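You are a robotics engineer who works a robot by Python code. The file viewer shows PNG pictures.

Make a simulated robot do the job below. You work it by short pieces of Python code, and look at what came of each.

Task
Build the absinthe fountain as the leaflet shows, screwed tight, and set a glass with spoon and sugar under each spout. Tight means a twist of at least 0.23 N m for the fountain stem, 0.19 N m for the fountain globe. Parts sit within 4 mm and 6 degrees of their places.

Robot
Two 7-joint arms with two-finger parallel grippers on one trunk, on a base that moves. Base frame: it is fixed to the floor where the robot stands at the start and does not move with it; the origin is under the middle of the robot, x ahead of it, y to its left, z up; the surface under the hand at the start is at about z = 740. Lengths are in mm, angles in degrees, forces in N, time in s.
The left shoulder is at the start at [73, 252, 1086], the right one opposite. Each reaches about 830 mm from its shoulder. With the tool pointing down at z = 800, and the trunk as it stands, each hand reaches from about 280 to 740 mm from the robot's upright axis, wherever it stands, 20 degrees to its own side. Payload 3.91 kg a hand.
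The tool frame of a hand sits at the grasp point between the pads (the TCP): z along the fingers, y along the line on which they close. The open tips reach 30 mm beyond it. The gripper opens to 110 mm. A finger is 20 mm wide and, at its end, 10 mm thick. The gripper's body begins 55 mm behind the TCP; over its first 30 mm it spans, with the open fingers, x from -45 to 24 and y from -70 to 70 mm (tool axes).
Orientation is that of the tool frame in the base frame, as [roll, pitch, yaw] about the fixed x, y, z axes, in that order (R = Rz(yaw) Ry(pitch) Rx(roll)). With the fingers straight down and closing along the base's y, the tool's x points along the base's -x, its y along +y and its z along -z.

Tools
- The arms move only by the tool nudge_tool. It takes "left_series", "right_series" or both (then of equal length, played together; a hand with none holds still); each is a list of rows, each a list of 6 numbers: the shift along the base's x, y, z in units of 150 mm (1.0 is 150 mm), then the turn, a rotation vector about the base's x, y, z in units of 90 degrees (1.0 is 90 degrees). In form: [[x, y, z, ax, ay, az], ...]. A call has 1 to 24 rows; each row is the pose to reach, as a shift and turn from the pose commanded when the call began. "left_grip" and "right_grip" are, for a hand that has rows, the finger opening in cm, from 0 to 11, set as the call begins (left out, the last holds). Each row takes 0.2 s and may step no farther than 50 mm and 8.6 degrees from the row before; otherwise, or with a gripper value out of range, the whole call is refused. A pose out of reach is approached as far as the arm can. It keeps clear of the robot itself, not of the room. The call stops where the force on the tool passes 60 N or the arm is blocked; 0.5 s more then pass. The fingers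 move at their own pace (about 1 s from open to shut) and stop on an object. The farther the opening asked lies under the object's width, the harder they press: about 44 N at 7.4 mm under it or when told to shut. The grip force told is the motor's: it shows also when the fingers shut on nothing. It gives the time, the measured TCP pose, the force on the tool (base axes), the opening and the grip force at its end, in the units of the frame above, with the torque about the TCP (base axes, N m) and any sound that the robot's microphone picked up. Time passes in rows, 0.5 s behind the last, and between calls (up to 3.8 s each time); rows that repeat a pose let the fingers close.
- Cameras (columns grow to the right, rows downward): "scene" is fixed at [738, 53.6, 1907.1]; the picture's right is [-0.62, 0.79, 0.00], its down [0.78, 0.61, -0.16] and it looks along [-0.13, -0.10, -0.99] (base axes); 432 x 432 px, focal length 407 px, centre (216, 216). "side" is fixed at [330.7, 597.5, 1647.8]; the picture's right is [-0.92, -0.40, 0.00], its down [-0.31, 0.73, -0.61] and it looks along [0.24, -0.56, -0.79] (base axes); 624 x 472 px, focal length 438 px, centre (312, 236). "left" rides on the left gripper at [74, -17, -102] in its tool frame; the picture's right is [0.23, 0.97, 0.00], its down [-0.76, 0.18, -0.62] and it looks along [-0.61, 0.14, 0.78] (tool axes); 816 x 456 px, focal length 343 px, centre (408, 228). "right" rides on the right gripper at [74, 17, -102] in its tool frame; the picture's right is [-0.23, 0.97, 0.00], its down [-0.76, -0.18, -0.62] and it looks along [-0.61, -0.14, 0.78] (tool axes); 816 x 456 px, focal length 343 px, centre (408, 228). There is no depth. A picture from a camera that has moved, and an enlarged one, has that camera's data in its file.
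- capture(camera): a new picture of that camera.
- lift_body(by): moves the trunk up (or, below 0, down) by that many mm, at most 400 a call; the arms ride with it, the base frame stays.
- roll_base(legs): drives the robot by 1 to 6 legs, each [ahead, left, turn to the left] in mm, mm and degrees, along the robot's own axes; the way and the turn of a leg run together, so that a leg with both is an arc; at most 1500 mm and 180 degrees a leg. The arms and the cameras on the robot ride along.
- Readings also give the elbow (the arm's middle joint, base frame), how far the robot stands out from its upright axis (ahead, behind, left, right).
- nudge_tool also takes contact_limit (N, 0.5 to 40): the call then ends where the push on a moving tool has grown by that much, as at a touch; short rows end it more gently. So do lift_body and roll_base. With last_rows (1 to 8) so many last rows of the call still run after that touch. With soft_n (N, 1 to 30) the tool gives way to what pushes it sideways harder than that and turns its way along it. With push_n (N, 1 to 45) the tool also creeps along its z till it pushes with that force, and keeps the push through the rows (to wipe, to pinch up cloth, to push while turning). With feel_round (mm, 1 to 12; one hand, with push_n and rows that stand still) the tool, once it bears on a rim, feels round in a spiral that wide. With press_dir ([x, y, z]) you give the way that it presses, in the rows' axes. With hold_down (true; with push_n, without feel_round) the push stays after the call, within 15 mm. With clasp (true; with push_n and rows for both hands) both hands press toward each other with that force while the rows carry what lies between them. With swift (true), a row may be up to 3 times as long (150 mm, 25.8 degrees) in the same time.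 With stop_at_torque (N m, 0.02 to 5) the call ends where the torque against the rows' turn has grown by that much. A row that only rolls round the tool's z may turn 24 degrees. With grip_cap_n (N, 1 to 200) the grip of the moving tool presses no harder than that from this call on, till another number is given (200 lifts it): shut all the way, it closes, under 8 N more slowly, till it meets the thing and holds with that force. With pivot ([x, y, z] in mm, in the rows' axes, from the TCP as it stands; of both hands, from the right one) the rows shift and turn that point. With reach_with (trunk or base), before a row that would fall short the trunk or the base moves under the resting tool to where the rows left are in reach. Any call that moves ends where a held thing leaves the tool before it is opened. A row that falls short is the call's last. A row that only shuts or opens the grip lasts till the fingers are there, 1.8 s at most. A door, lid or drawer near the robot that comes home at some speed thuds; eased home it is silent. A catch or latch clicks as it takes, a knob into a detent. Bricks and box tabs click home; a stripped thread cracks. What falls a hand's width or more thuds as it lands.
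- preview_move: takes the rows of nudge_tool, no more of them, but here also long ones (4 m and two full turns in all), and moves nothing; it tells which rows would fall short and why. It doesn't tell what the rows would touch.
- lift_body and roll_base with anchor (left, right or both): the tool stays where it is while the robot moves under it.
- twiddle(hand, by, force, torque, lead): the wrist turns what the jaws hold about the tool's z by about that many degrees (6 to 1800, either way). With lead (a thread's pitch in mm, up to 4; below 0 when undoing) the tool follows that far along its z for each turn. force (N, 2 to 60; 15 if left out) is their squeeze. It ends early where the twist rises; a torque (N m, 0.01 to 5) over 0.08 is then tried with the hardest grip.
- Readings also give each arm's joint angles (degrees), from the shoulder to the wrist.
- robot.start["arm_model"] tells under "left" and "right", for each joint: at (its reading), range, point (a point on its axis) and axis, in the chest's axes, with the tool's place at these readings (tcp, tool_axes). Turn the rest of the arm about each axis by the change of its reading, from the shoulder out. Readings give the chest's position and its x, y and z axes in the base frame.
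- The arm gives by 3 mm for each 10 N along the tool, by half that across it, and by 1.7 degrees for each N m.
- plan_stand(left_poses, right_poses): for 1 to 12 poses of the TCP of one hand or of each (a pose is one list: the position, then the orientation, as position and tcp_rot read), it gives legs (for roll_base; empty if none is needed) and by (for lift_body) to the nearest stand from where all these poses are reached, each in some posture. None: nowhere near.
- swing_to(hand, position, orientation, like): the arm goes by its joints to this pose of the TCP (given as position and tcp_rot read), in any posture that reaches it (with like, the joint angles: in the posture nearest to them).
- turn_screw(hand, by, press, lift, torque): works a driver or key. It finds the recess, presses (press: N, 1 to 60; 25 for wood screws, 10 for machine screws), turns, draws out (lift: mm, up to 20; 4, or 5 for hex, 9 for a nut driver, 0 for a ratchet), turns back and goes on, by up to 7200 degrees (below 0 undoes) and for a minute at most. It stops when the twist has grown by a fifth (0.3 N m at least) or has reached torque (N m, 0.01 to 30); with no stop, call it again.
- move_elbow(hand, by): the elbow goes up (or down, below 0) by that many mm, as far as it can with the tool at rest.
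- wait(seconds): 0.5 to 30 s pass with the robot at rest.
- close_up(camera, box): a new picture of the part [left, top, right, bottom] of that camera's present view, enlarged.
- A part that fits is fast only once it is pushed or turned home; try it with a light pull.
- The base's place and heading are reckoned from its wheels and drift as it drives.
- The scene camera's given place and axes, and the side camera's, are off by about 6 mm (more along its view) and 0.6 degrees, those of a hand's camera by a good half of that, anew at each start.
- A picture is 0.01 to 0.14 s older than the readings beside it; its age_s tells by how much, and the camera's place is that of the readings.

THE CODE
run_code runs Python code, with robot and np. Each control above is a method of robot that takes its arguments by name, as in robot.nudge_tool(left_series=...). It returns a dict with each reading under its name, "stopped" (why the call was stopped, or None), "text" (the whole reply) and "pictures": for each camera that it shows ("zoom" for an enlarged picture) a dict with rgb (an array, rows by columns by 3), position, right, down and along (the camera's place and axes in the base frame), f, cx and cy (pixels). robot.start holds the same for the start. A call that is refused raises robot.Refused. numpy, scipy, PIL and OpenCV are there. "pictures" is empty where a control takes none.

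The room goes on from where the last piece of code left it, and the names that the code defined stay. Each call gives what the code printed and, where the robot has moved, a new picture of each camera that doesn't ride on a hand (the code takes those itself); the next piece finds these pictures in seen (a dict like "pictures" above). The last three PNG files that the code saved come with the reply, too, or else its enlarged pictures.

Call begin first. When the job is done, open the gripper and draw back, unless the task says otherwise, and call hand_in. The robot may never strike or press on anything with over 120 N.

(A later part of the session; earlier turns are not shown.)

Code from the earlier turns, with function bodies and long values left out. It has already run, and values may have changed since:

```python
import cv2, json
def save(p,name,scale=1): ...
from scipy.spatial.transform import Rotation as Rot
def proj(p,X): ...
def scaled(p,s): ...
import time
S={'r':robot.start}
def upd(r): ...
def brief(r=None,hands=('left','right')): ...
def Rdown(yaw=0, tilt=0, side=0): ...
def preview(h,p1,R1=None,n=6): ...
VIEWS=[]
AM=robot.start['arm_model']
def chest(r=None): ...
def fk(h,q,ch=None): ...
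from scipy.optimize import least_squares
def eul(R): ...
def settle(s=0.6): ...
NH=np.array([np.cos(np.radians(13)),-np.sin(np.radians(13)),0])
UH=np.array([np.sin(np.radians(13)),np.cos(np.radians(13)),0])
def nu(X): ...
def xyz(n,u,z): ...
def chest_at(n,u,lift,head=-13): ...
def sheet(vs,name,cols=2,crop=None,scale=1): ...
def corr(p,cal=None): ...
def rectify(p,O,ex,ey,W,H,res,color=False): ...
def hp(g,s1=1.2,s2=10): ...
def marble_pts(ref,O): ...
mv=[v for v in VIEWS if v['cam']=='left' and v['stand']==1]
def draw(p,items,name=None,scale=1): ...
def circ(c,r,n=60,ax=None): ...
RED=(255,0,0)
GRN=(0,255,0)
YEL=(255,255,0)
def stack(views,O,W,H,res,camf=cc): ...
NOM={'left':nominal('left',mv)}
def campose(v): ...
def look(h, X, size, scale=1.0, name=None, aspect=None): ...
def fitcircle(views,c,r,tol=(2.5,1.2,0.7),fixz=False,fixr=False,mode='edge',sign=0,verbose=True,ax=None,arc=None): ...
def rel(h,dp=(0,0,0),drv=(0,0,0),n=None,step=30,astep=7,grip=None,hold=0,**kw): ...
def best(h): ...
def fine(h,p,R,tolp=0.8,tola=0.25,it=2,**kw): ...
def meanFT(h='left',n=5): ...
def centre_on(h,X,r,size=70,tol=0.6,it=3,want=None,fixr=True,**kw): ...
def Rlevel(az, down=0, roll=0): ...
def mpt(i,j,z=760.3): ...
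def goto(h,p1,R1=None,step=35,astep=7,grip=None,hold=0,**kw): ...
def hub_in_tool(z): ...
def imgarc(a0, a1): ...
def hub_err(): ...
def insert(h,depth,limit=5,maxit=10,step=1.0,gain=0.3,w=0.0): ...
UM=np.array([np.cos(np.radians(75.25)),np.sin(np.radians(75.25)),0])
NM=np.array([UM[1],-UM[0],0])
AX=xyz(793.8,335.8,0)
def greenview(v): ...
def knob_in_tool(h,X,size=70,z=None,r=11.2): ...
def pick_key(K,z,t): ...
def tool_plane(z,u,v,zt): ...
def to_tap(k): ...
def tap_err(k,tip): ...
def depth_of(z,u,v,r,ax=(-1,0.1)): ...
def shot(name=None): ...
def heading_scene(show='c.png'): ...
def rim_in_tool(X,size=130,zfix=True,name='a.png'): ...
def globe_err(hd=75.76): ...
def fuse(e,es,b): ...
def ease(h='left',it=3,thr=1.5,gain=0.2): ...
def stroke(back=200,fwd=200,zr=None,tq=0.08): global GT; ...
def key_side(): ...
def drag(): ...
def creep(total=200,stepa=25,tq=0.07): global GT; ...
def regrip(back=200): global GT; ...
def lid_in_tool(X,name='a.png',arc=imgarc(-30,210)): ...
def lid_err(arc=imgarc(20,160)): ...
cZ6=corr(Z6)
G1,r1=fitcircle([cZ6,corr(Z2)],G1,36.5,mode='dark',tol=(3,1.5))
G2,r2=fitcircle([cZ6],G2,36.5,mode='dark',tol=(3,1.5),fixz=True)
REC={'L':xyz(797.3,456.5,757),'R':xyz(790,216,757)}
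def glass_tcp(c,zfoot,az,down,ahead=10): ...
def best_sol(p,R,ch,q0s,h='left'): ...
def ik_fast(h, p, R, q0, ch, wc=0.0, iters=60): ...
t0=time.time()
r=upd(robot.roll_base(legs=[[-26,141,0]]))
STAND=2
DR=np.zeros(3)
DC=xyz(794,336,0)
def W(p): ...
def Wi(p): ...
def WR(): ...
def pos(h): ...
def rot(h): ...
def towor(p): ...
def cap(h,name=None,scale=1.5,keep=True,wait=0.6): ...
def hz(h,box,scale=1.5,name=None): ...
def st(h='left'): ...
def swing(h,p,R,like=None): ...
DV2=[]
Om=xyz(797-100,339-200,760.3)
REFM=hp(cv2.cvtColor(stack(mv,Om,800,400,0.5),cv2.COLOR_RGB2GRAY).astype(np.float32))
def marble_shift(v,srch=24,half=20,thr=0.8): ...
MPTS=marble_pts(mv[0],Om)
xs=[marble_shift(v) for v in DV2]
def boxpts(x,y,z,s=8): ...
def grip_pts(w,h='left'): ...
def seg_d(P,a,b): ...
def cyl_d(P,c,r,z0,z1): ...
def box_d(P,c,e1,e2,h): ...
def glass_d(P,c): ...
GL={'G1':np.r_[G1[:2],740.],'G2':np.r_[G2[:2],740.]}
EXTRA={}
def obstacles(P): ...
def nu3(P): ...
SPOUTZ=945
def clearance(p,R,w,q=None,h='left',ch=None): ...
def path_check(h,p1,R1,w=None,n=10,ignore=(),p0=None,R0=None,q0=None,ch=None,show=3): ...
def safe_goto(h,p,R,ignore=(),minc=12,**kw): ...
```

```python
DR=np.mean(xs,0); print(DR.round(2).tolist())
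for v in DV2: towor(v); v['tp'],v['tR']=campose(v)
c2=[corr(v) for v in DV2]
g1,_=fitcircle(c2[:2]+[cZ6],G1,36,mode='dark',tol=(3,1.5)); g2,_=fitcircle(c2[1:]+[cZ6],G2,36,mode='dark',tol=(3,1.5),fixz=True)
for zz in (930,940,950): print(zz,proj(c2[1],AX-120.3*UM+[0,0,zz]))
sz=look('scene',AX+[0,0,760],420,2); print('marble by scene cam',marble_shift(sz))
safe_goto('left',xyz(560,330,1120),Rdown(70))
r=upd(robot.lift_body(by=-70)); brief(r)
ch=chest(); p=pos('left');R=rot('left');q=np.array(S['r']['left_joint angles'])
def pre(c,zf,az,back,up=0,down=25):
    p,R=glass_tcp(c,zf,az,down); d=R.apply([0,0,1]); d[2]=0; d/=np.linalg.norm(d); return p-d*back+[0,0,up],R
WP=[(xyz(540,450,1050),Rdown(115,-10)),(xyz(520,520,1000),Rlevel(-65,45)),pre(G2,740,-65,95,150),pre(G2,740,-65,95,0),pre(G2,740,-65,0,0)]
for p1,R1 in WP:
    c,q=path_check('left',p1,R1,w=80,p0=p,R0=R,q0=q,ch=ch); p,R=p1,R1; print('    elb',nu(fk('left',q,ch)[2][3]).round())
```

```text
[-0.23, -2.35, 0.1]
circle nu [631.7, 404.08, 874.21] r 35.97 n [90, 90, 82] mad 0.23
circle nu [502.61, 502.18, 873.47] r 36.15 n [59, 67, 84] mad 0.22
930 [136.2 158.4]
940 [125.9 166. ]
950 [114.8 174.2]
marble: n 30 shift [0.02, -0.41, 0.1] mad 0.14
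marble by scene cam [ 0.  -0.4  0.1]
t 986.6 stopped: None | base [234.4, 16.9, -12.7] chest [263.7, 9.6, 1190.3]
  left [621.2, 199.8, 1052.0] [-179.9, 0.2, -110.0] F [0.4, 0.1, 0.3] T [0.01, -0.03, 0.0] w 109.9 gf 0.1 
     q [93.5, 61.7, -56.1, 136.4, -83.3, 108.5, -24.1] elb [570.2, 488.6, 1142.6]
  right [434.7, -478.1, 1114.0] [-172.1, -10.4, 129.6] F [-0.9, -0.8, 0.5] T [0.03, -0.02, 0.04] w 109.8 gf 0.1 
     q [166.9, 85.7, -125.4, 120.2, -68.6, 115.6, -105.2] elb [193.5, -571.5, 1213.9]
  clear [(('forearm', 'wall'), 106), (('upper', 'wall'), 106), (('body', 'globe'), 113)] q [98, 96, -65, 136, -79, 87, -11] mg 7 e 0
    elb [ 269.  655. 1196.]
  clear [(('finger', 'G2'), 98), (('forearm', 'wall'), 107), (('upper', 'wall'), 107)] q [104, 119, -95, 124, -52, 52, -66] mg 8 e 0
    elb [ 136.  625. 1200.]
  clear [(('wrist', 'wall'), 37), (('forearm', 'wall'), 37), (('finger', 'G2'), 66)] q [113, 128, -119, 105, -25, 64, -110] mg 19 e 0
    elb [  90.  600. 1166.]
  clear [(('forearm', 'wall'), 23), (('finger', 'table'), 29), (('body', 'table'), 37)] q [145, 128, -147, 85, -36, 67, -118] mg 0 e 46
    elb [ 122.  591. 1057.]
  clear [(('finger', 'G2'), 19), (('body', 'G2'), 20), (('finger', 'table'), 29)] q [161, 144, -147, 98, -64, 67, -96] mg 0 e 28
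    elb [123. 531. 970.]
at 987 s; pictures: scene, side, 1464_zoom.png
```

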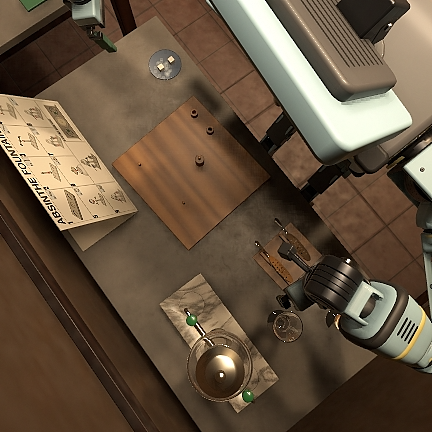

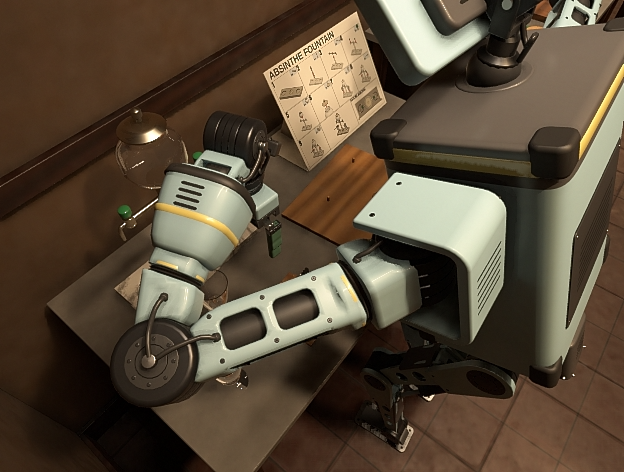

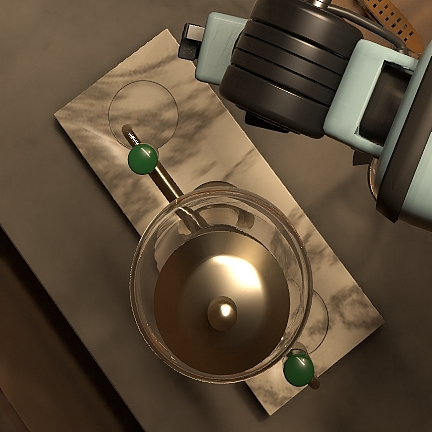

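```python
SPOUTZ=950
def sim(WP,w=110,q=None,p=None,R=None,ignore=()):
    ch=chest(); p=pos('left') if p is None else p;R=rot('left') if R is None else R;q=np.array(S['r']['left_joint angles']) if q is None else q
    for p1,R1 in WP:
        c,q=path_check('left',p1,R1,w=w,p0=p,R0=R,q0=q,ch=ch,ignore=ignore); p,R=p1,R1; print('    at',nu(p1).round(),'elb',nu(fk('left',q,ch)[2][3]).round())
    return p,R,q
WP=[(xyz(620,280,1040),Rlevel(-70,55)),(xyz(620,280,1020),Rlevel(-60,25)),(xyz(560,400,980),Rlevel(-58,25)),pre(G2,740,-58,30,150),pre(G2,740,-58,30,0),pre(G2,740,-58,0,0)]
p,R,q=sim(WP)
print('carry')
WP2=[pre(G2,740,-58,0,45),pre(xyz(650,530,0),740,-62,0,45),pre(REC['L'],740,-65,70,45),pre(REC['L'],740,-65,0,45),pre(REC['L'],757,-65,0,0)]
sim(WP2,42,q,p,R,ignore=('G2',));
```

```text
clear [(('finger', 'globe'), 53), (('body', 'globe'), 68), (('finger', 'stem'), 94)] q [89, 72, -62, 137, -94, 64, 6] mg 7 e 0
    at [ 620.  280. 1040.] elb [ 394.  630. 1147.]
  clear [(('finger', 'globe'), 54), (('body', 'globe'), 70), (('finger', 'stem'), 91)] q [68, 86, -66, 143, -139, 19, 35] mg 1 e 0
    at [ 620.  280. 1020.] elb [ 319.  651. 1155.]
  clear [(('finger', 'globe'), 68), (('finger', 'G1'), 84), (('body', 'G2'), 91)] q [43, 111, -65, 137, -127, -18, 14] mg 1 e 0
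    at [560. 400. 980.] elb [ 250.  641. 1275.]
  clear [(('finger', 'G2'), 50), (('body', 'G2'), 70), (('finger', 'G1'), 79)] q [16, 120, -72, 118, -130, -58, 9] mg 8 e 0
    at [475. 530. 941.] elb [ 296.  623. 1323.]
  clear [(('finger', 'G2'), 19), (('finger', 'table'), 29), (('body', 'table'), 37)] q [2, 93, -57, 98, -136, -52, 6] mg 27 e 0
    at [475. 530. 791.] elb [ 285.  654. 1172.]
  clear [(('body', 'G2'), 20), (('finger', 'table'), 29), (('finger', 'G2'), 33)] q [3, 92, -54, 101, -137, -46, 7] mg 27 e 0
    at [497. 509. 791.] elb [ 284.  654. 1166.]
carry
  clear [(('finger', 'table'), 34), (('body', 'table'), 41), (('forearm', 'table'), 68)] q [2, 101, -56, 108, -130, -49, 4] mg 28 e 0
    at [497. 509. 836.] elb [ 301.  652. 1216.]
  clear [(('finger', 'G1'), 55), (('finger', 'table'), 74), (('finger', 'marble'), 76)] q [53, 84, -76, 86, -164, -43, 51] mg 0 e 47
    at [644. 537. 836.] elb [ 311.  649. 1132.]
  clear [(('finger', 'marble'), 54), (('finger', 'G1'), 58), (('finger', 'table'), 74)] q [102, 65, -130, 67, -155, -49, 48] mg 0 e 35
    at [749. 519. 836.] elb [ 429.  612. 1134.]
  clear [(('body', 'manifold'), 44), (('body', 'spout'), 45), (('finger', 'marble'), 54)] q [102, 57, -130, 67, -151, -43, 49] mg 10 e 0
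    at [792. 464. 836.] elb [ 465.  589. 1131.]
  clear [(('finger', 'marble'), 26), (('body', 'marble'), 33), (('body', 'spout'), 45)] q [97, 54, -130, 62, -147, -46, 46] mg 14 e 0
    at [792. 464. 808.] elb [ 474.  578. 1111.]
at 987 s; pictures: none, as the robot has not moved
```

```python
ch=chest()
pA,RA=pre(G2,740,-70,30,160)
qA,e,P,mg=ik_fast('left',Wi(pA),RA,[-10,50,5,105,-50,60,-100],ch,wc=10); print(qA,e,mg,nu(P[3]))
p,R,q=sim([pre(G2,740,-70,30,0),pre(G2,740,-70,0,0)],110,qA,pA,RA)
print('carry')
WP2=[pre(G2,740,-70,0,45),pre(xyz(650,530,0),740,-70,0,45),pre(REC['L'],740,-70,70,45),pre(REC['L'],740,-70,0,45),pre(REC['L'],757,-70,0,0)]
sim(WP2,42,q,p,R,ignore=('G2',))
def sim_swing(q0,q1,w=110,h='left'):
    ch=chest(); worst={}; tr=[]
    for s in np.linspace(0,1,15):
        q=np.array(q0)+(np.array(q1)-q0)*s; t,Rm,_=fk(h,q,ch); t=W(t); tr.append(nu(t).round().tolist())
        for k,d in clearance(t,Rot.from_matrix(Rm),w,q,h,ch).items(): worst[k]=min(worst.get(k,1e9),d)
    print('swing',[(k,round(d)) for k,d in sorted(worst.items(),key=lambda a:a[1])[:4]],tr[::2])
sim_swing(np.array(S['r']['left_joint angles']),qA)
```

```text
[-29.6  42.4  54.2 111.9 -54.6  77.9 -80.1] 0.0003755806156298257 32.059999837255106 [ 103.3  562.9 1026.7]
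  clear [(('finger', 'G2'), 19), (('finger', 'table'), 29), (('body', 'table'), 37)] q [-17, 39, 32, 91, -62, 76, -101] mg 34 e 0
    at [482. 535. 791.] elb [133. 541. 973.]
  clear [(('body', 'G2'), 20), (('finger', 'table'), 29), (('finger', 'G2'), 33)] q [-16, 38, 29, 95, -63, 72, -98] mg 39 e 0
    at [498. 510. 791.] elb [137. 538. 969.]
carry
  clear [(('finger', 'table'), 34), (('body', 'table'), 41), (('wrist', 'table'), 68)] q [-21, 40, 34, 102, -62, 72, -92] mg 42 e 0
    at [498. 510. 836.] elb [125. 547. 986.]
  clear [(('finger', 'G1'), 57), (('finger', 'marble'), 74), (('finger', 'table'), 74)] q [12, 50, 12, 80, -63, 71, -89] mg 43 e 0
    at [645. 538. 836.] elb [267. 581. 973.]
  clear [(('finger', 'marble'), 54), (('finger', 'G1'), 59), (('finger', 'table'), 74)] q [41, 45, -6, 59, -69, 74, -89] mg 41 e 0
    at [754. 523. 836.] elb [379. 556. 971.]
  clear [(('body', 'manifold'), 44), (('body', 'spout'), 45), (('finger', 'marble'), 54)] q [46, 41, -11, 62, -74, 68, -84] mg 42 e 0
    at [792. 464. 836.] elb [403. 534. 962.]
  clear [(('finger', 'marble'), 26), (('body', 'marble'), 33), (('body', 'spout'), 45)] q [47, 39, -12, 56, -73, 68, -89] mg 47 e 0
    at [792. 464. 808.] elb [410. 524. 957.]
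swing [(('finger', 'G2'), 59), (('body', 'G2'), 62), (('finger', 'G1'), 63), (('wrist', 'wall'), 78)] [[561.0, 331.0, 1052.0], [559.0, 305.0, 1036.0], [558.0, 294.0, 1024.0], [559.0, 302.0, 1012.0], [559.0, 332.0, 996.0], [550.0, 383.0, 975.0], [525.0, 453.0, 956.0], [482.0, 535.0, 951.0]]
at 987 s; pictures: none, as the robot has not moved
```

```python
def swing_q(h,q1,n=3,w=110,minc=30):
    q0=np.array(S['r'][h+'_joint angles'])
    for s in np.linspace(0,1,n+1)[1:]:
        q=q0+(np.array(q1)-q0)*s; t,Rm,_=fk(h,q); r=swing(h,W(t),WR()*Rot.from_matrix(Rm),q); st(h)
        if r['stopped']: raise RuntimeError(r['stopped'])
pA,RA=pre(G2,740,-70,30,190)
qA,e,P,mg=ik_fast('left',Wi(pA),RA,[-15,50,35,112,-55,70,-80],ch,wc=3); print(qA,e,mg,nu(P[3]))
sim_swing(np.array(S['r']['left_joint angles']),qA)
swing_q('left',qA,3)
v=cap('left','a.png')
```

```text
[-30.2  43.1  58.7 114.3 -53.2  79.2 -75.8] 0.03847117263565534 29.735492557355997 [ 103.4  566.3 1032. ]
swing [(('wrist', 'wall'), 78), (('forearm', 'wall'), 78), (('finger', 'G2'), 84), (('finger', 'G1'), 86)] [[561.0, 331.0, 1052.0], [558.0, 306.0, 1039.0], [556.0, 296.0, 1030.0], [557.0, 305.0, 1020.0], [556.0, 336.0, 1008.0], [546.0, 388.0, 992.0], [522.0, 457.0, 979.0], [482.0, 535.0, 981.0]]
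left nu [554.6, 296.4, 1028.3] [175.0, -36.1, -113.0] F [0.9, -0.7, 0.0] T [-0.02, 0.0, -0.02] w 109.9 gf 0.1 q [57.5, 62.4, -26.7, 128.8, -70.5, 91.1, -44.2] elb [391.0, 611.0, 1066.0]
left nu [550.0, 369.5, 999.8] [173.4, -63.0, -93.8] F [-0.4, 0.3, -0.9] T [0.03, 0.01, -0.02] w 109.9 gf 0.1 q [6.1, 58.0, 18.9, 121.6, -58.1, 80.6, -63.3] elb [255.0, 607.0, 1014.0]
left nu [481.0, 536.0, 980.4] [-179.9, -64.9, -70.0] F [0.2, -0.3, 0.0] T [0.0, -0.02, 0.05] w 109.9 gf 0.0 q [-28.5, 42.1, 58.7, 114.3, -54.5, 80.6, -74.9] elb [104.0, 560.0, 1022.0]
at 994 s; pictures: scene, side, a.png
```

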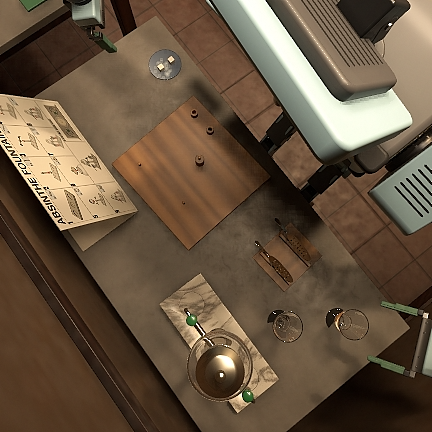

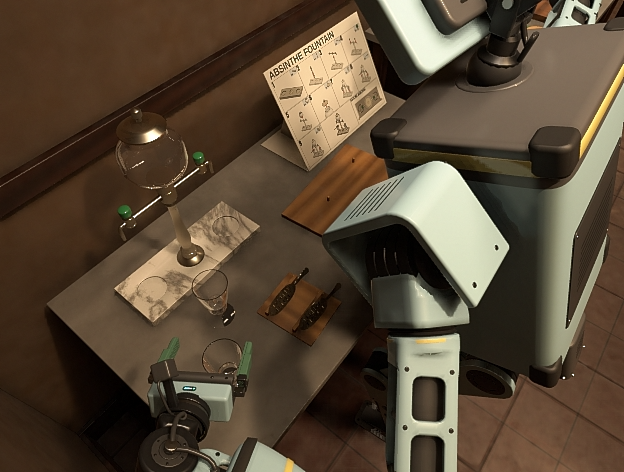

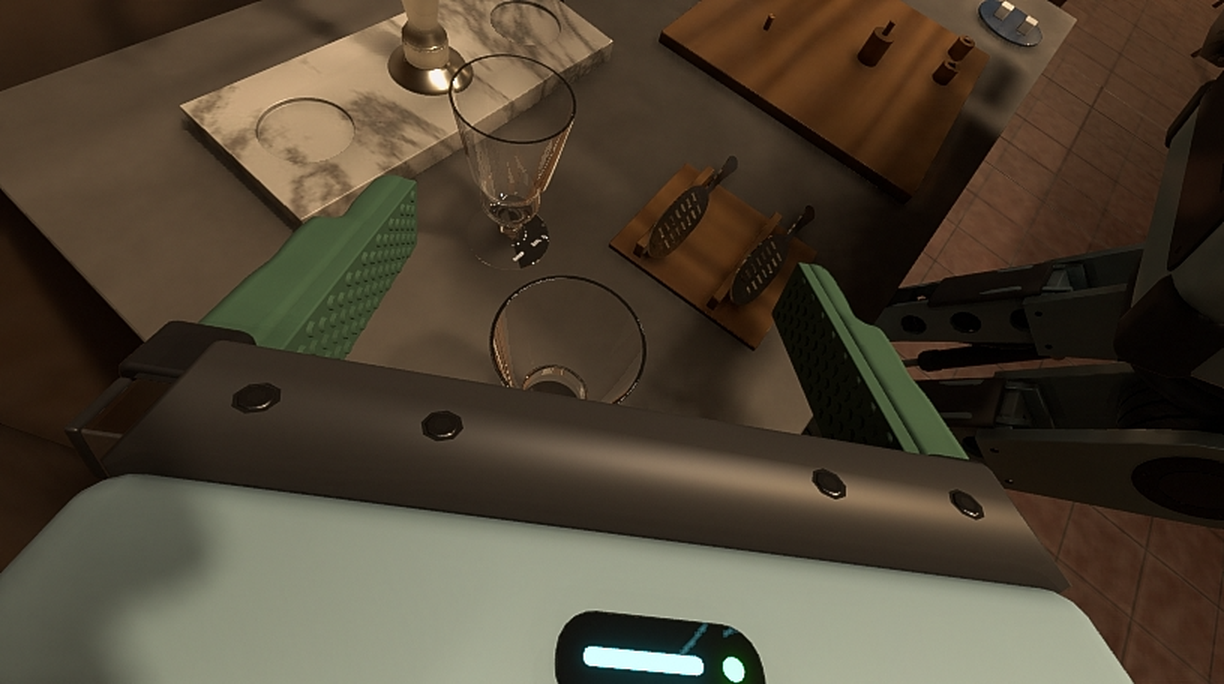

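```python
def glass_in_tool(c,zrim,name='a.png'):
    settle(); X=np.r_[c[:2],zrim]; z=look('left',X,110,1.5)
    g,r_=fitcircle([z],X,36.0,fixz=True,mode='dark',tol=(3,1.5),verbose=False); print('rim nu',nu(g),'r',round(r_,2),'vs plan',nu(g-X)[:2])
    if name: draw(z,[(circ(g,r_),GRN,'line')],name)
    return z,g
def take_glass(c,az):
    p,R=pre(c,740,az,30,120); safe_goto('left',p,R,step=15); fine('left',p,R); z,g=glass_in_tool(c,873.8)
    p,R=pre(c,740,az,30,60); safe_goto('left',p,R,step=12,contact_limit=4); z,g2=glass_in_tool(c,873.8); st()
    cc_=(g+g2+c)/3
    p,R=pre(cc_,740,az,30,0); safe_goto('left',p,R,step=12,contact_limit=4); st()
    p,R=pre(cc_,740,az,0,0); safe_goto('left',p,R,step=8,contact_limit=3,minc=10); fine('left',p,R,tolp=1.0); settle(); st()
    return cc_
G2c=take_glass(G2,-70)
z=look('left',np.r_[G2c[:2],800],110,1.5)
draw(z,[(circ(np.r_[G2c[:2],zz],rr),GRN,'line') for zz,rr in [(783,21.3),(800,20.3),(813,27),(873.8,36)]],'b.png')
zs=look('side',np.r_[G2c[:2],800],200,1.5,'c.png')
```

```text
rim nu [505.3 500.3 873.8] r 36.08 vs plan [ 2.4 -1.9]
rim nu [505.3 498.9 873.8] r 36.42 vs plan [ 2.3 -3.4]
left nu [481.9, 533.2, 850.5] [-180.0, -65.1, -70.0] F [-0.8, 0.0, -0.1] T [0.01, -0.04, 0.01] w 109.9 gf 0.1 q [-21.6, 38.4, 40.0, 100.8, -61.7, 77.6, -92.2] elb [116.0, 544.0, 984.0]
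left nu [481.9, 532.8, 791.3] [-180.0, -65.1, -70.0] F [-0.6, -0.1, -0.1] T [0.0, 0.03, 0.03] w 109.9 gf 0.1 q [-16.1, 37.0, 32.6, 91.4, -64.0, 77.4, -100.0] elb [136.0, 535.0, 966.0]
left nu [499.0, 509.3, 791.0] [-180.0, -65.0, -70.0] F [-0.5, 0.6, -0.3] T [-0.01, 0.03, 0.04] w 109.9 gf 0.1 q [-14.9, 36.3, 29.8, 95.2, -66.1, 73.8, -96.9] elb [138.0, 531.0, 960.0]
at 1012 s; pictures: scene, side, a.png, b.png, c.png
```

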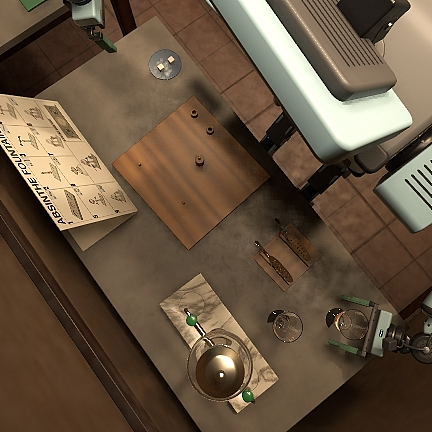

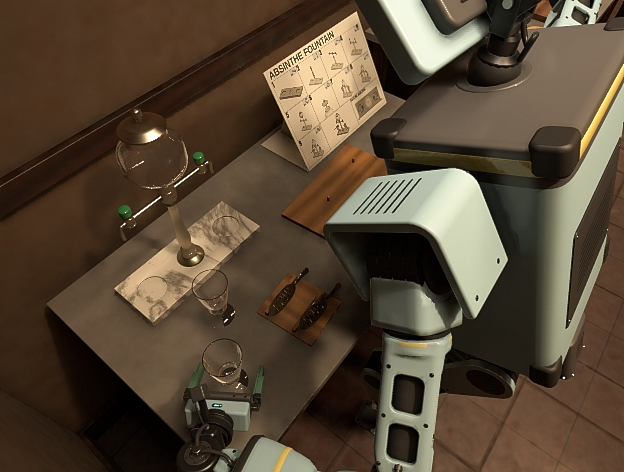

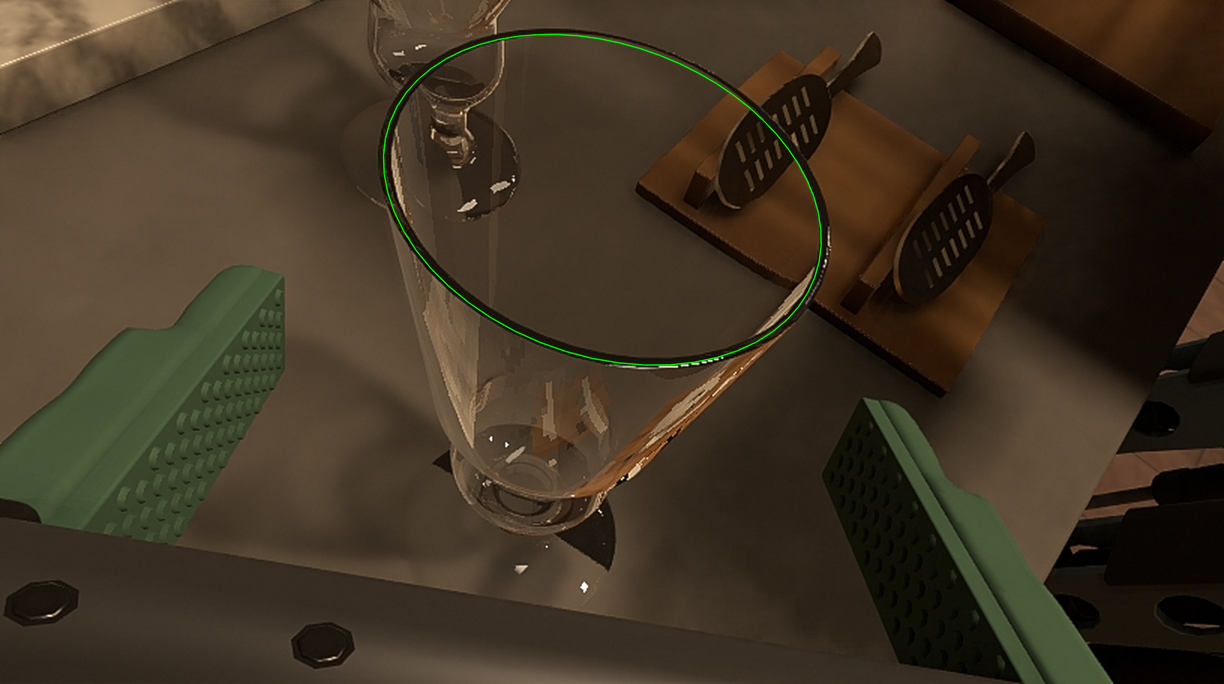

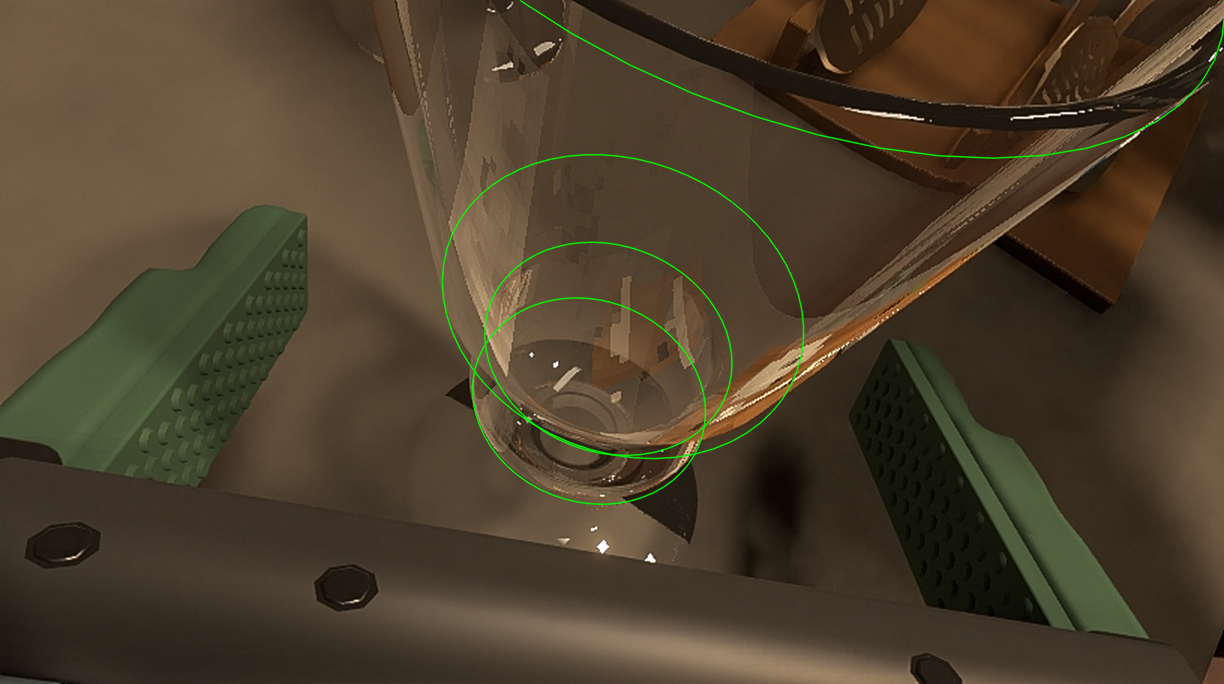

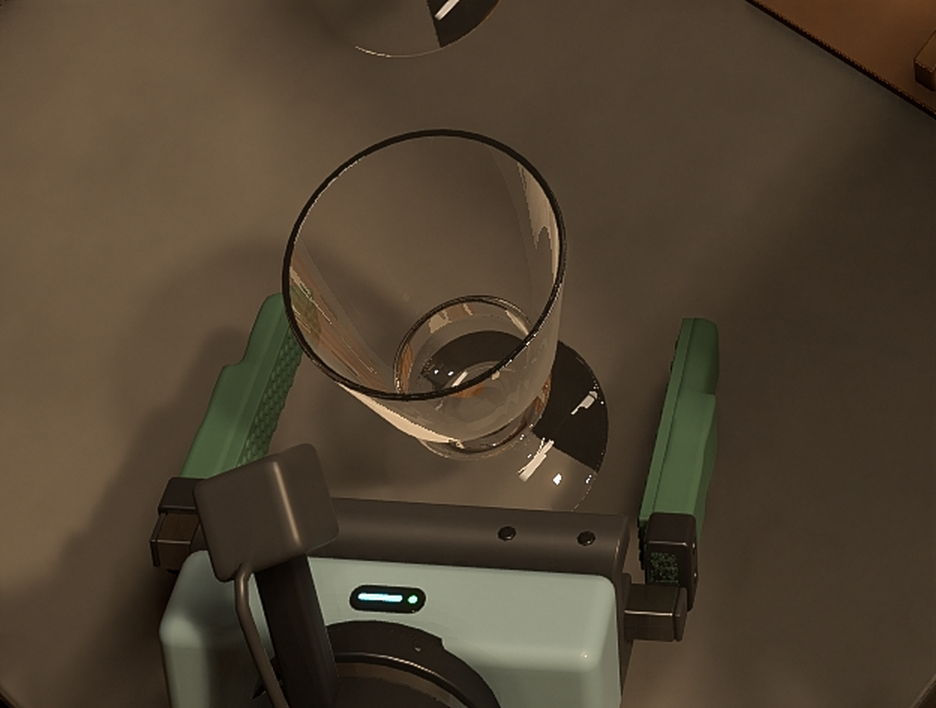

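```python
p0,R0=best('left'); w=S['r']['left_grip_width']
def finger_lines(p0,R0,w):
    its=[]
    for s in(1,-1):
        g=w/2+1.1
        its.append((p0+R0.apply([[10,g*s,-40],[10,g*s,30],[-10,g*s,30],[-10,g*s,-40]]),RED,'line'))
    its.append((p0+R0.apply([[21,58,-72],[21,58,-55],[21,-58,-55],[21,-58,-72]]),YEL,'line'))
    return its
zs=look('side',np.r_[G2c[:2],810],130,2); zc=look('scene',np.r_[G2c[:2],810],190,2.4)
gs_,_=fitcircle([zs,zc],G2,36,mode='dark',tol=(3,1.5))
its=finger_lines(p0,R0,w)+[(circ(gs_,36),GRN,'line')]
draw(zs,its,'a.png'); draw(zc,its,'b.png')
zh=look('left',np.r_[G2c[:2],840],140,1.5)
gh,_=fitcircle([zh],np.r_[G2c[:2],873.8]+R0.apply([0,0,2])*[1,1,0],36,fixz=True,fixr=True,mode='dark',tol=(3,1.5))
draw(zh,[(circ(gh,36),GRN,'line')],'c.png'); print(nu(p0),zh['tR'].inv().apply(gh-zh['tp']))
```

```text
circle nu [503.27, 502.2, 873.92] r 35.77 n [79, 78] mad 0.26
code30:14: RuntimeWarning: All-NaN slice encountered
  else: sc_=-pr.sum(0); sc_=sc_-np.nanmedian(sc_,1,keepdims=True)
circle nu [505.46, 496.99, 873.8] r 36.0 n [22] mad 0.57
[499.1 508.3 791.5] [ 79.3   0.3 -23.7]
at 1013 s; pictures: scene, side, a.png, b.png, c.png
```

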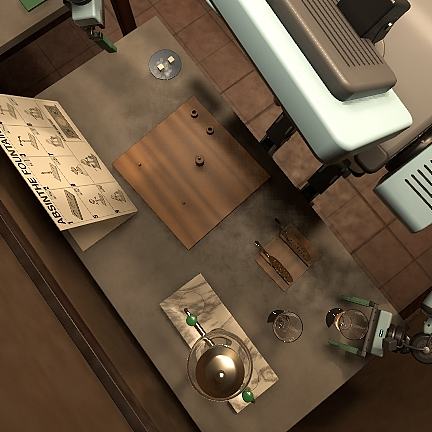

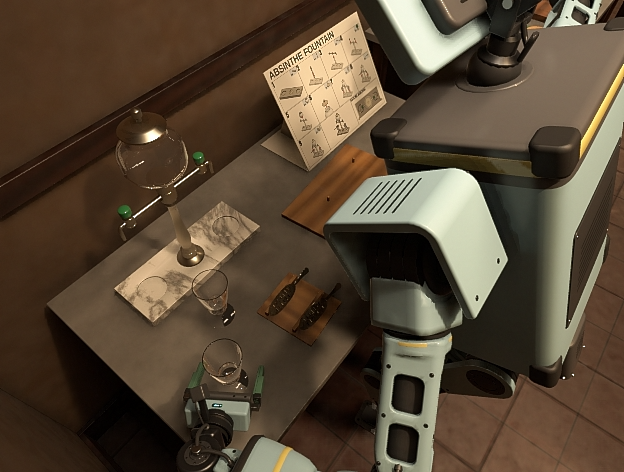

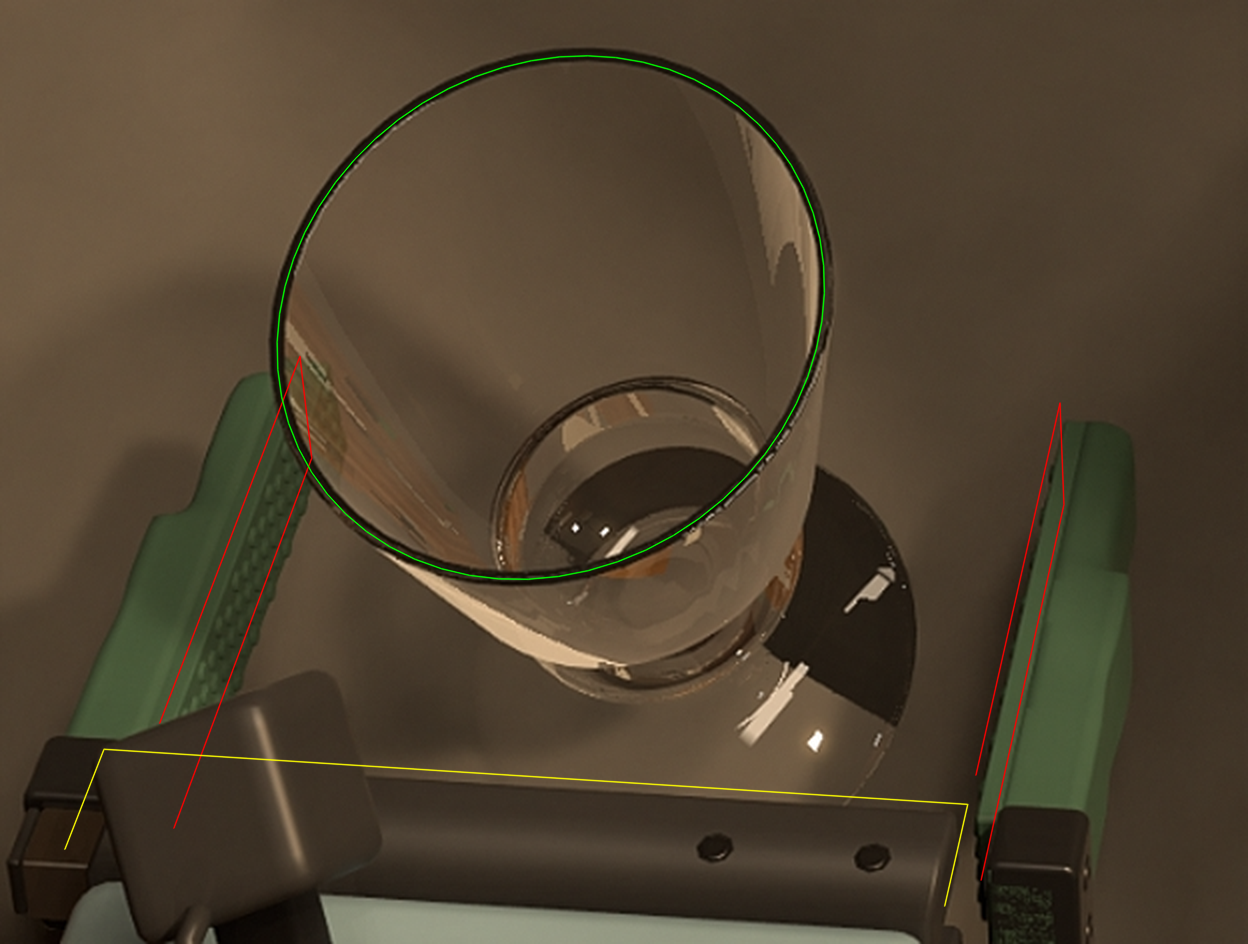

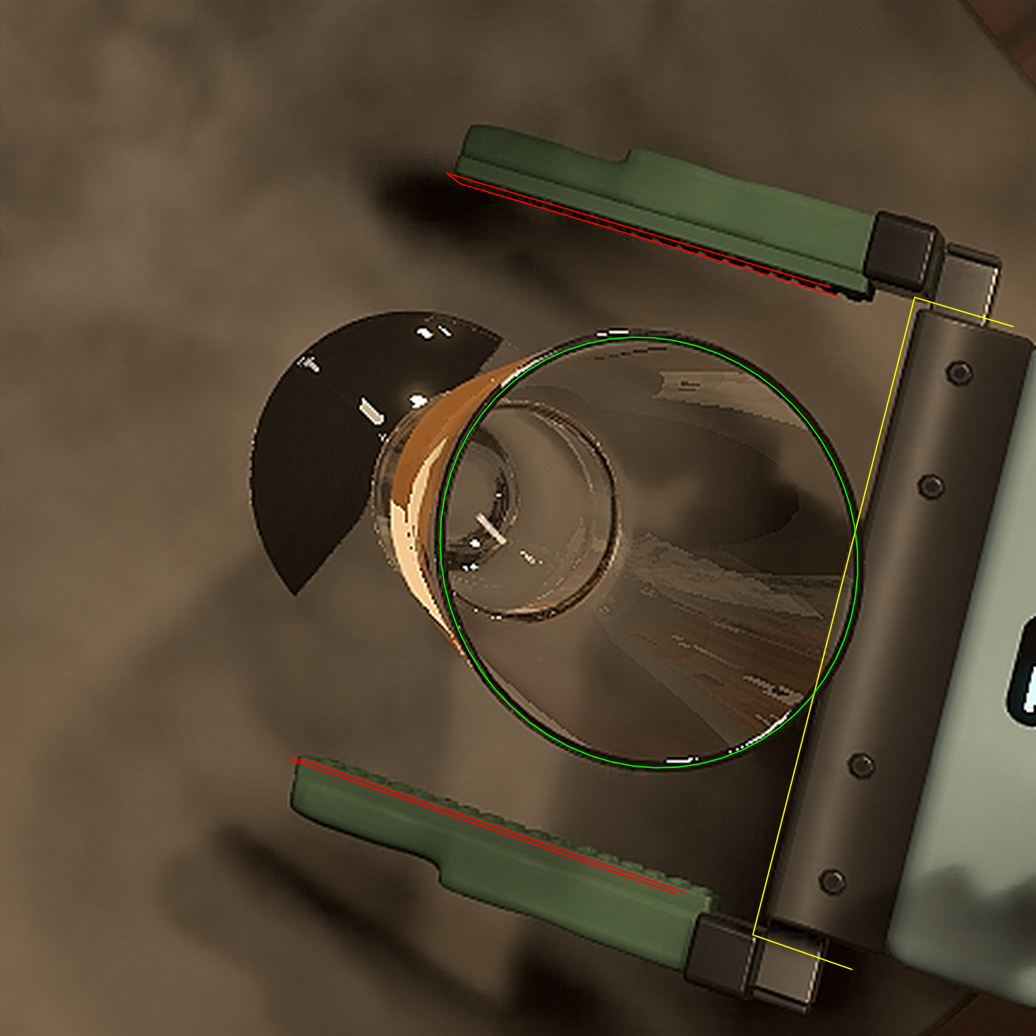

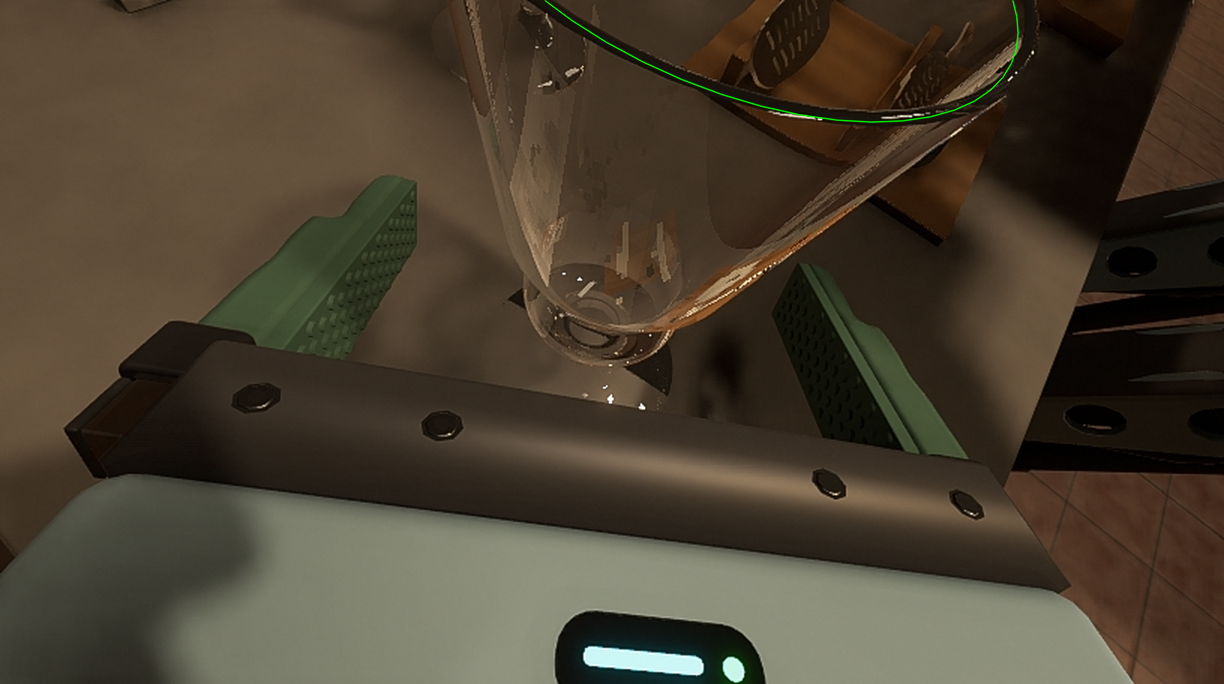

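```python
import inspect
print(st('left'))
```

```text
left nu [499.0, 509.3, 791.0] [-180.0, -65.0, -70.0] F [0.7, 0.1, 0.5] T [-0.01, -0.01, 0.01] w 109.9 gf 0.1 q [-14.9, 36.3, 29.8, 95.2, -66.1, 73.8, -96.9] elb [138.0, 531.0, 960.0]
None
at 1013 s; pictures: none, as the robot has not moved
```

```python
G2c=xyz(503.2,502.2,800)
a=look('scene',G2c,260,1.2,'a.png'); b=look('side',G2c,260,1.2,'b.png'); c=corr(cap('left')); save(c,'c.png') if False else None
from PIL import Image
Image.fromarray(np.asarray(c['rgb']).astype(np.uint8)).save('c.png')
print(GL)
```

```text
{'G1': array([706.5, 251.8, 740. ]), 'G2': array([603. , 376.2, 740. ])}
at 1013 s; pictures: scene, side, a.png, b.png, c.png
```

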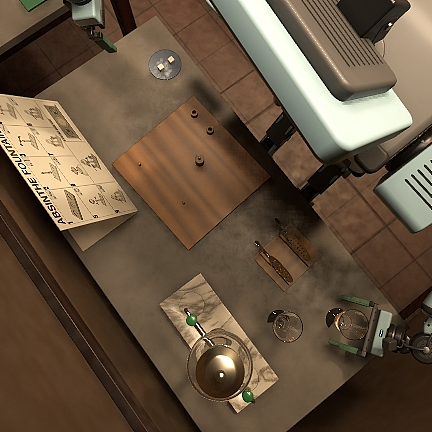

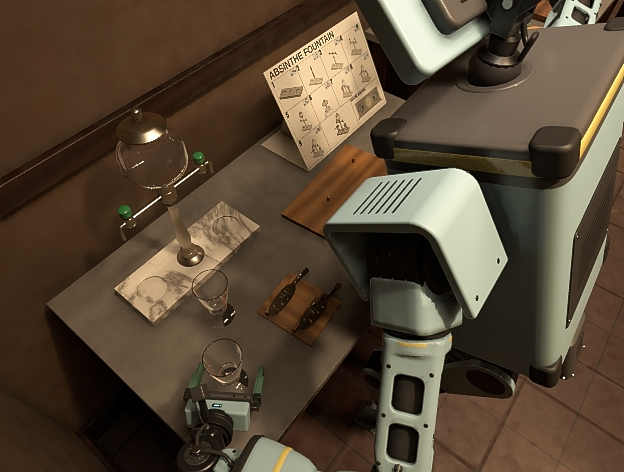

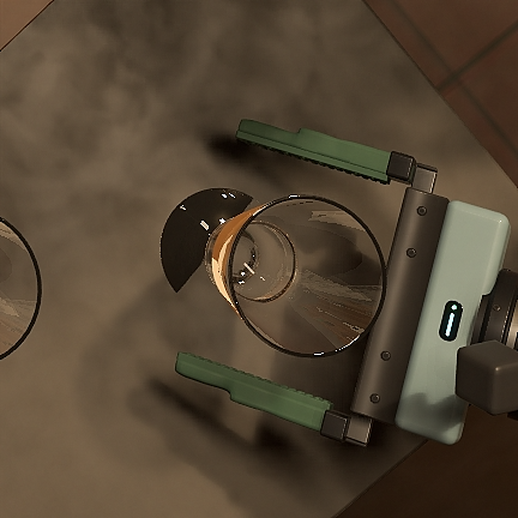

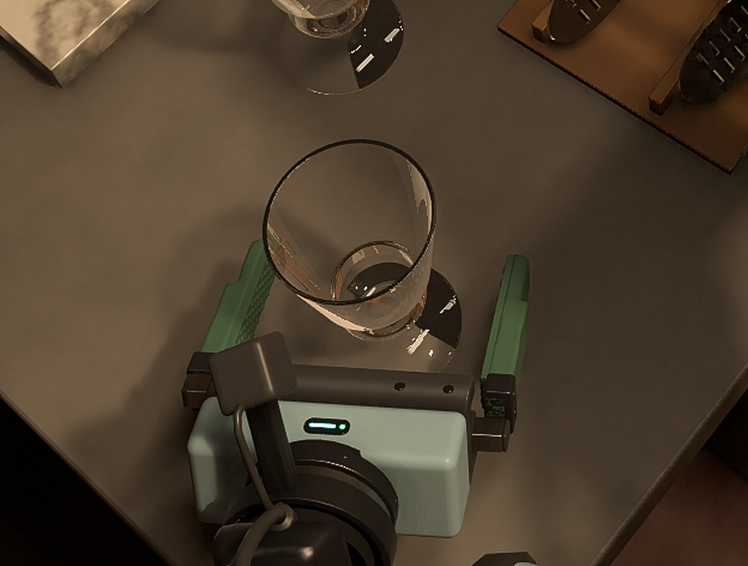

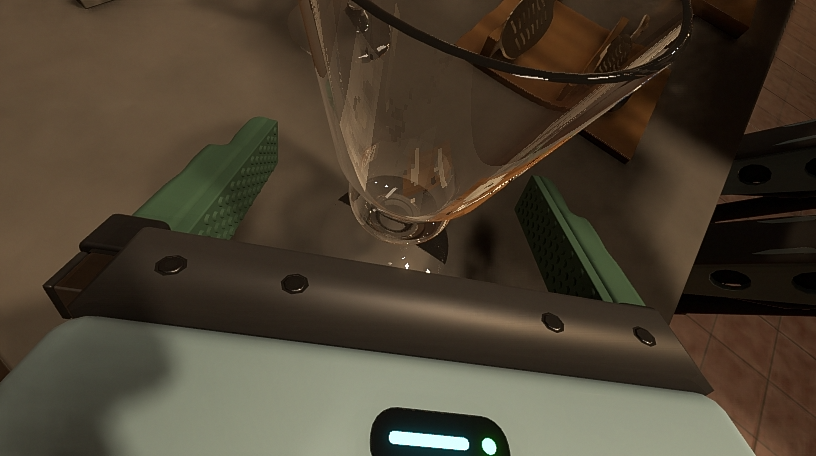

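```python
r=rel('left',grip=5.4,hold=3,grip_cap_n=15); st('left')
a=look('scene',G2c,160,1.2,'a.png'); c=corr(cap('left')); Image.fromarray(np.asarray(c['rgb']).astype(np.uint8)).save('c.png')
```

```text
left nu [499.0, 509.3, 791.0] [-180.0, -65.1, -70.0] F [-0.3, 0.4, -0.2] T [-0.01, -0.02, -0.01] w 55.9 gf 0.1 q [-14.9, 36.3, 29.8, 95.2, -66.1, 73.8, -96.9] elb [138.0, 531.0, 960.0]
at 1019 s; pictures: scene, side, a.png, c.png
```

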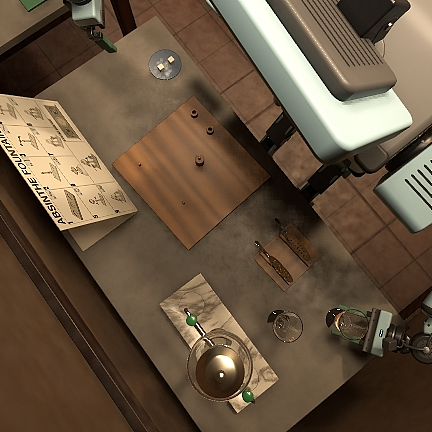

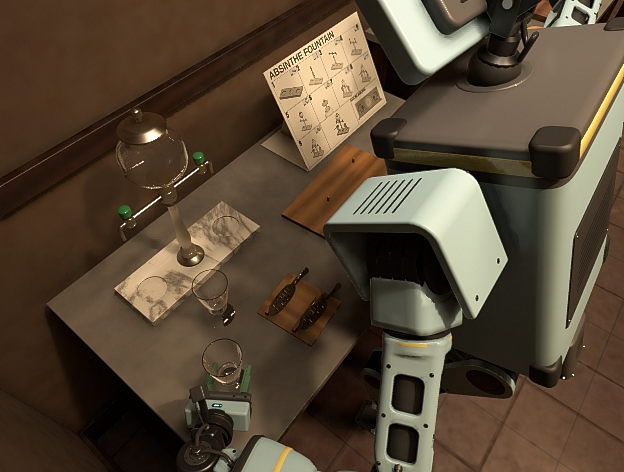

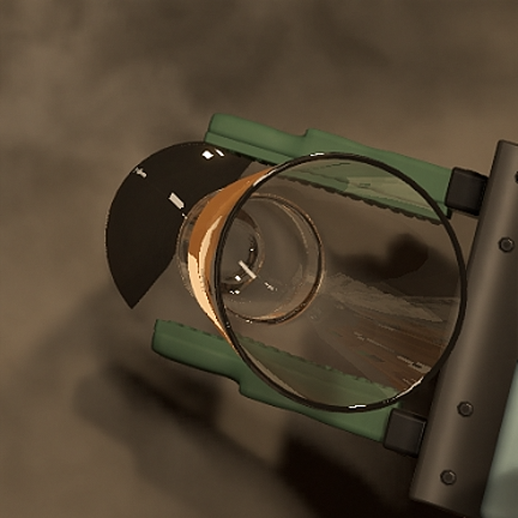

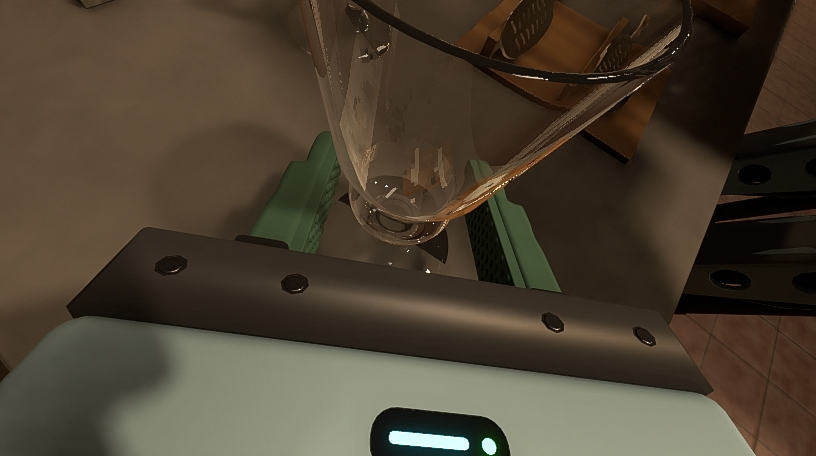

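```python
r=rel('left',grip=4.8,hold=2); st('left')
r=rel('left',grip=0,hold=6,grip_cap_n=15); st('left'); settle(); st('left')
a=look('scene',G2c,160,1.2,'a.png'); c=corr(cap('left')); Image.fromarray(np.asarray(c['rgb']).astype(np.uint8)).save('c.png')
def rimfix(c,z,name=None,r=36.2,fixz=False):
    X=np.r_[c[:2],z]; V=[look('scene',X,110,1.0),look('side',X,110,1.0)]
    g,r_=fitcircle(V,X,r,mode='dark',tol=(4,2,1.2),fixz=fixz)
    if name:
        draw(V[0],[(circ(g,r_),GRN,'line')],name+'0.png'); draw(V[1],[(circ(g,r_),GRN,'line')],name+'1.png')
    return g,r_,V
g,r_,V=rimfix(xyz(503.2,502.2),874)
```

```text
left nu [499.0, 509.2, 791.0] [-180.0, -65.0, -70.0] F [-0.6, -0.6, -0.1] T [0.02, 0.0, -0.02] w 49.9 gf 0.0 q [-14.9, 36.3, 29.8, 95.2, -66.1, 73.8, -96.9] elb [138.0, 531.0, 960.0]
left nu [499.1, 509.3, 791.1] [-180.0, -65.1, -70.0] F [-1.4, -0.2, 0.4] T [0.0, 0.0, 0.0] w 42.0 gf 13.7 q [-14.9, 36.3, 29.8, 95.2, -66.1, 73.8, -96.9] elb [138.0, 531.0, 960.0]
left nu [499.1, 509.3, 791.1] [-180.0, -65.1, -70.0] F [-0.1, -0.1, -0.1] T [0.01, 0.01, -0.01] w 42.0 gf 13.2 q [-14.9, 36.3, 29.8, 95.2, -66.1, 73.8, -96.9] elb [138.0, 531.0, 960.0]
Traceback (most recent call last):
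  File "code104", line 10, in <module>
    g,r_,V=rimfix(xyz(503.2,502.2),874)
                  ~~~^^^^^^^^^^^^^
TypeError: xyz() missing 1 required positional argument: 'z'
at 1024 s; pictures: scene, side, a.png, c.png
```

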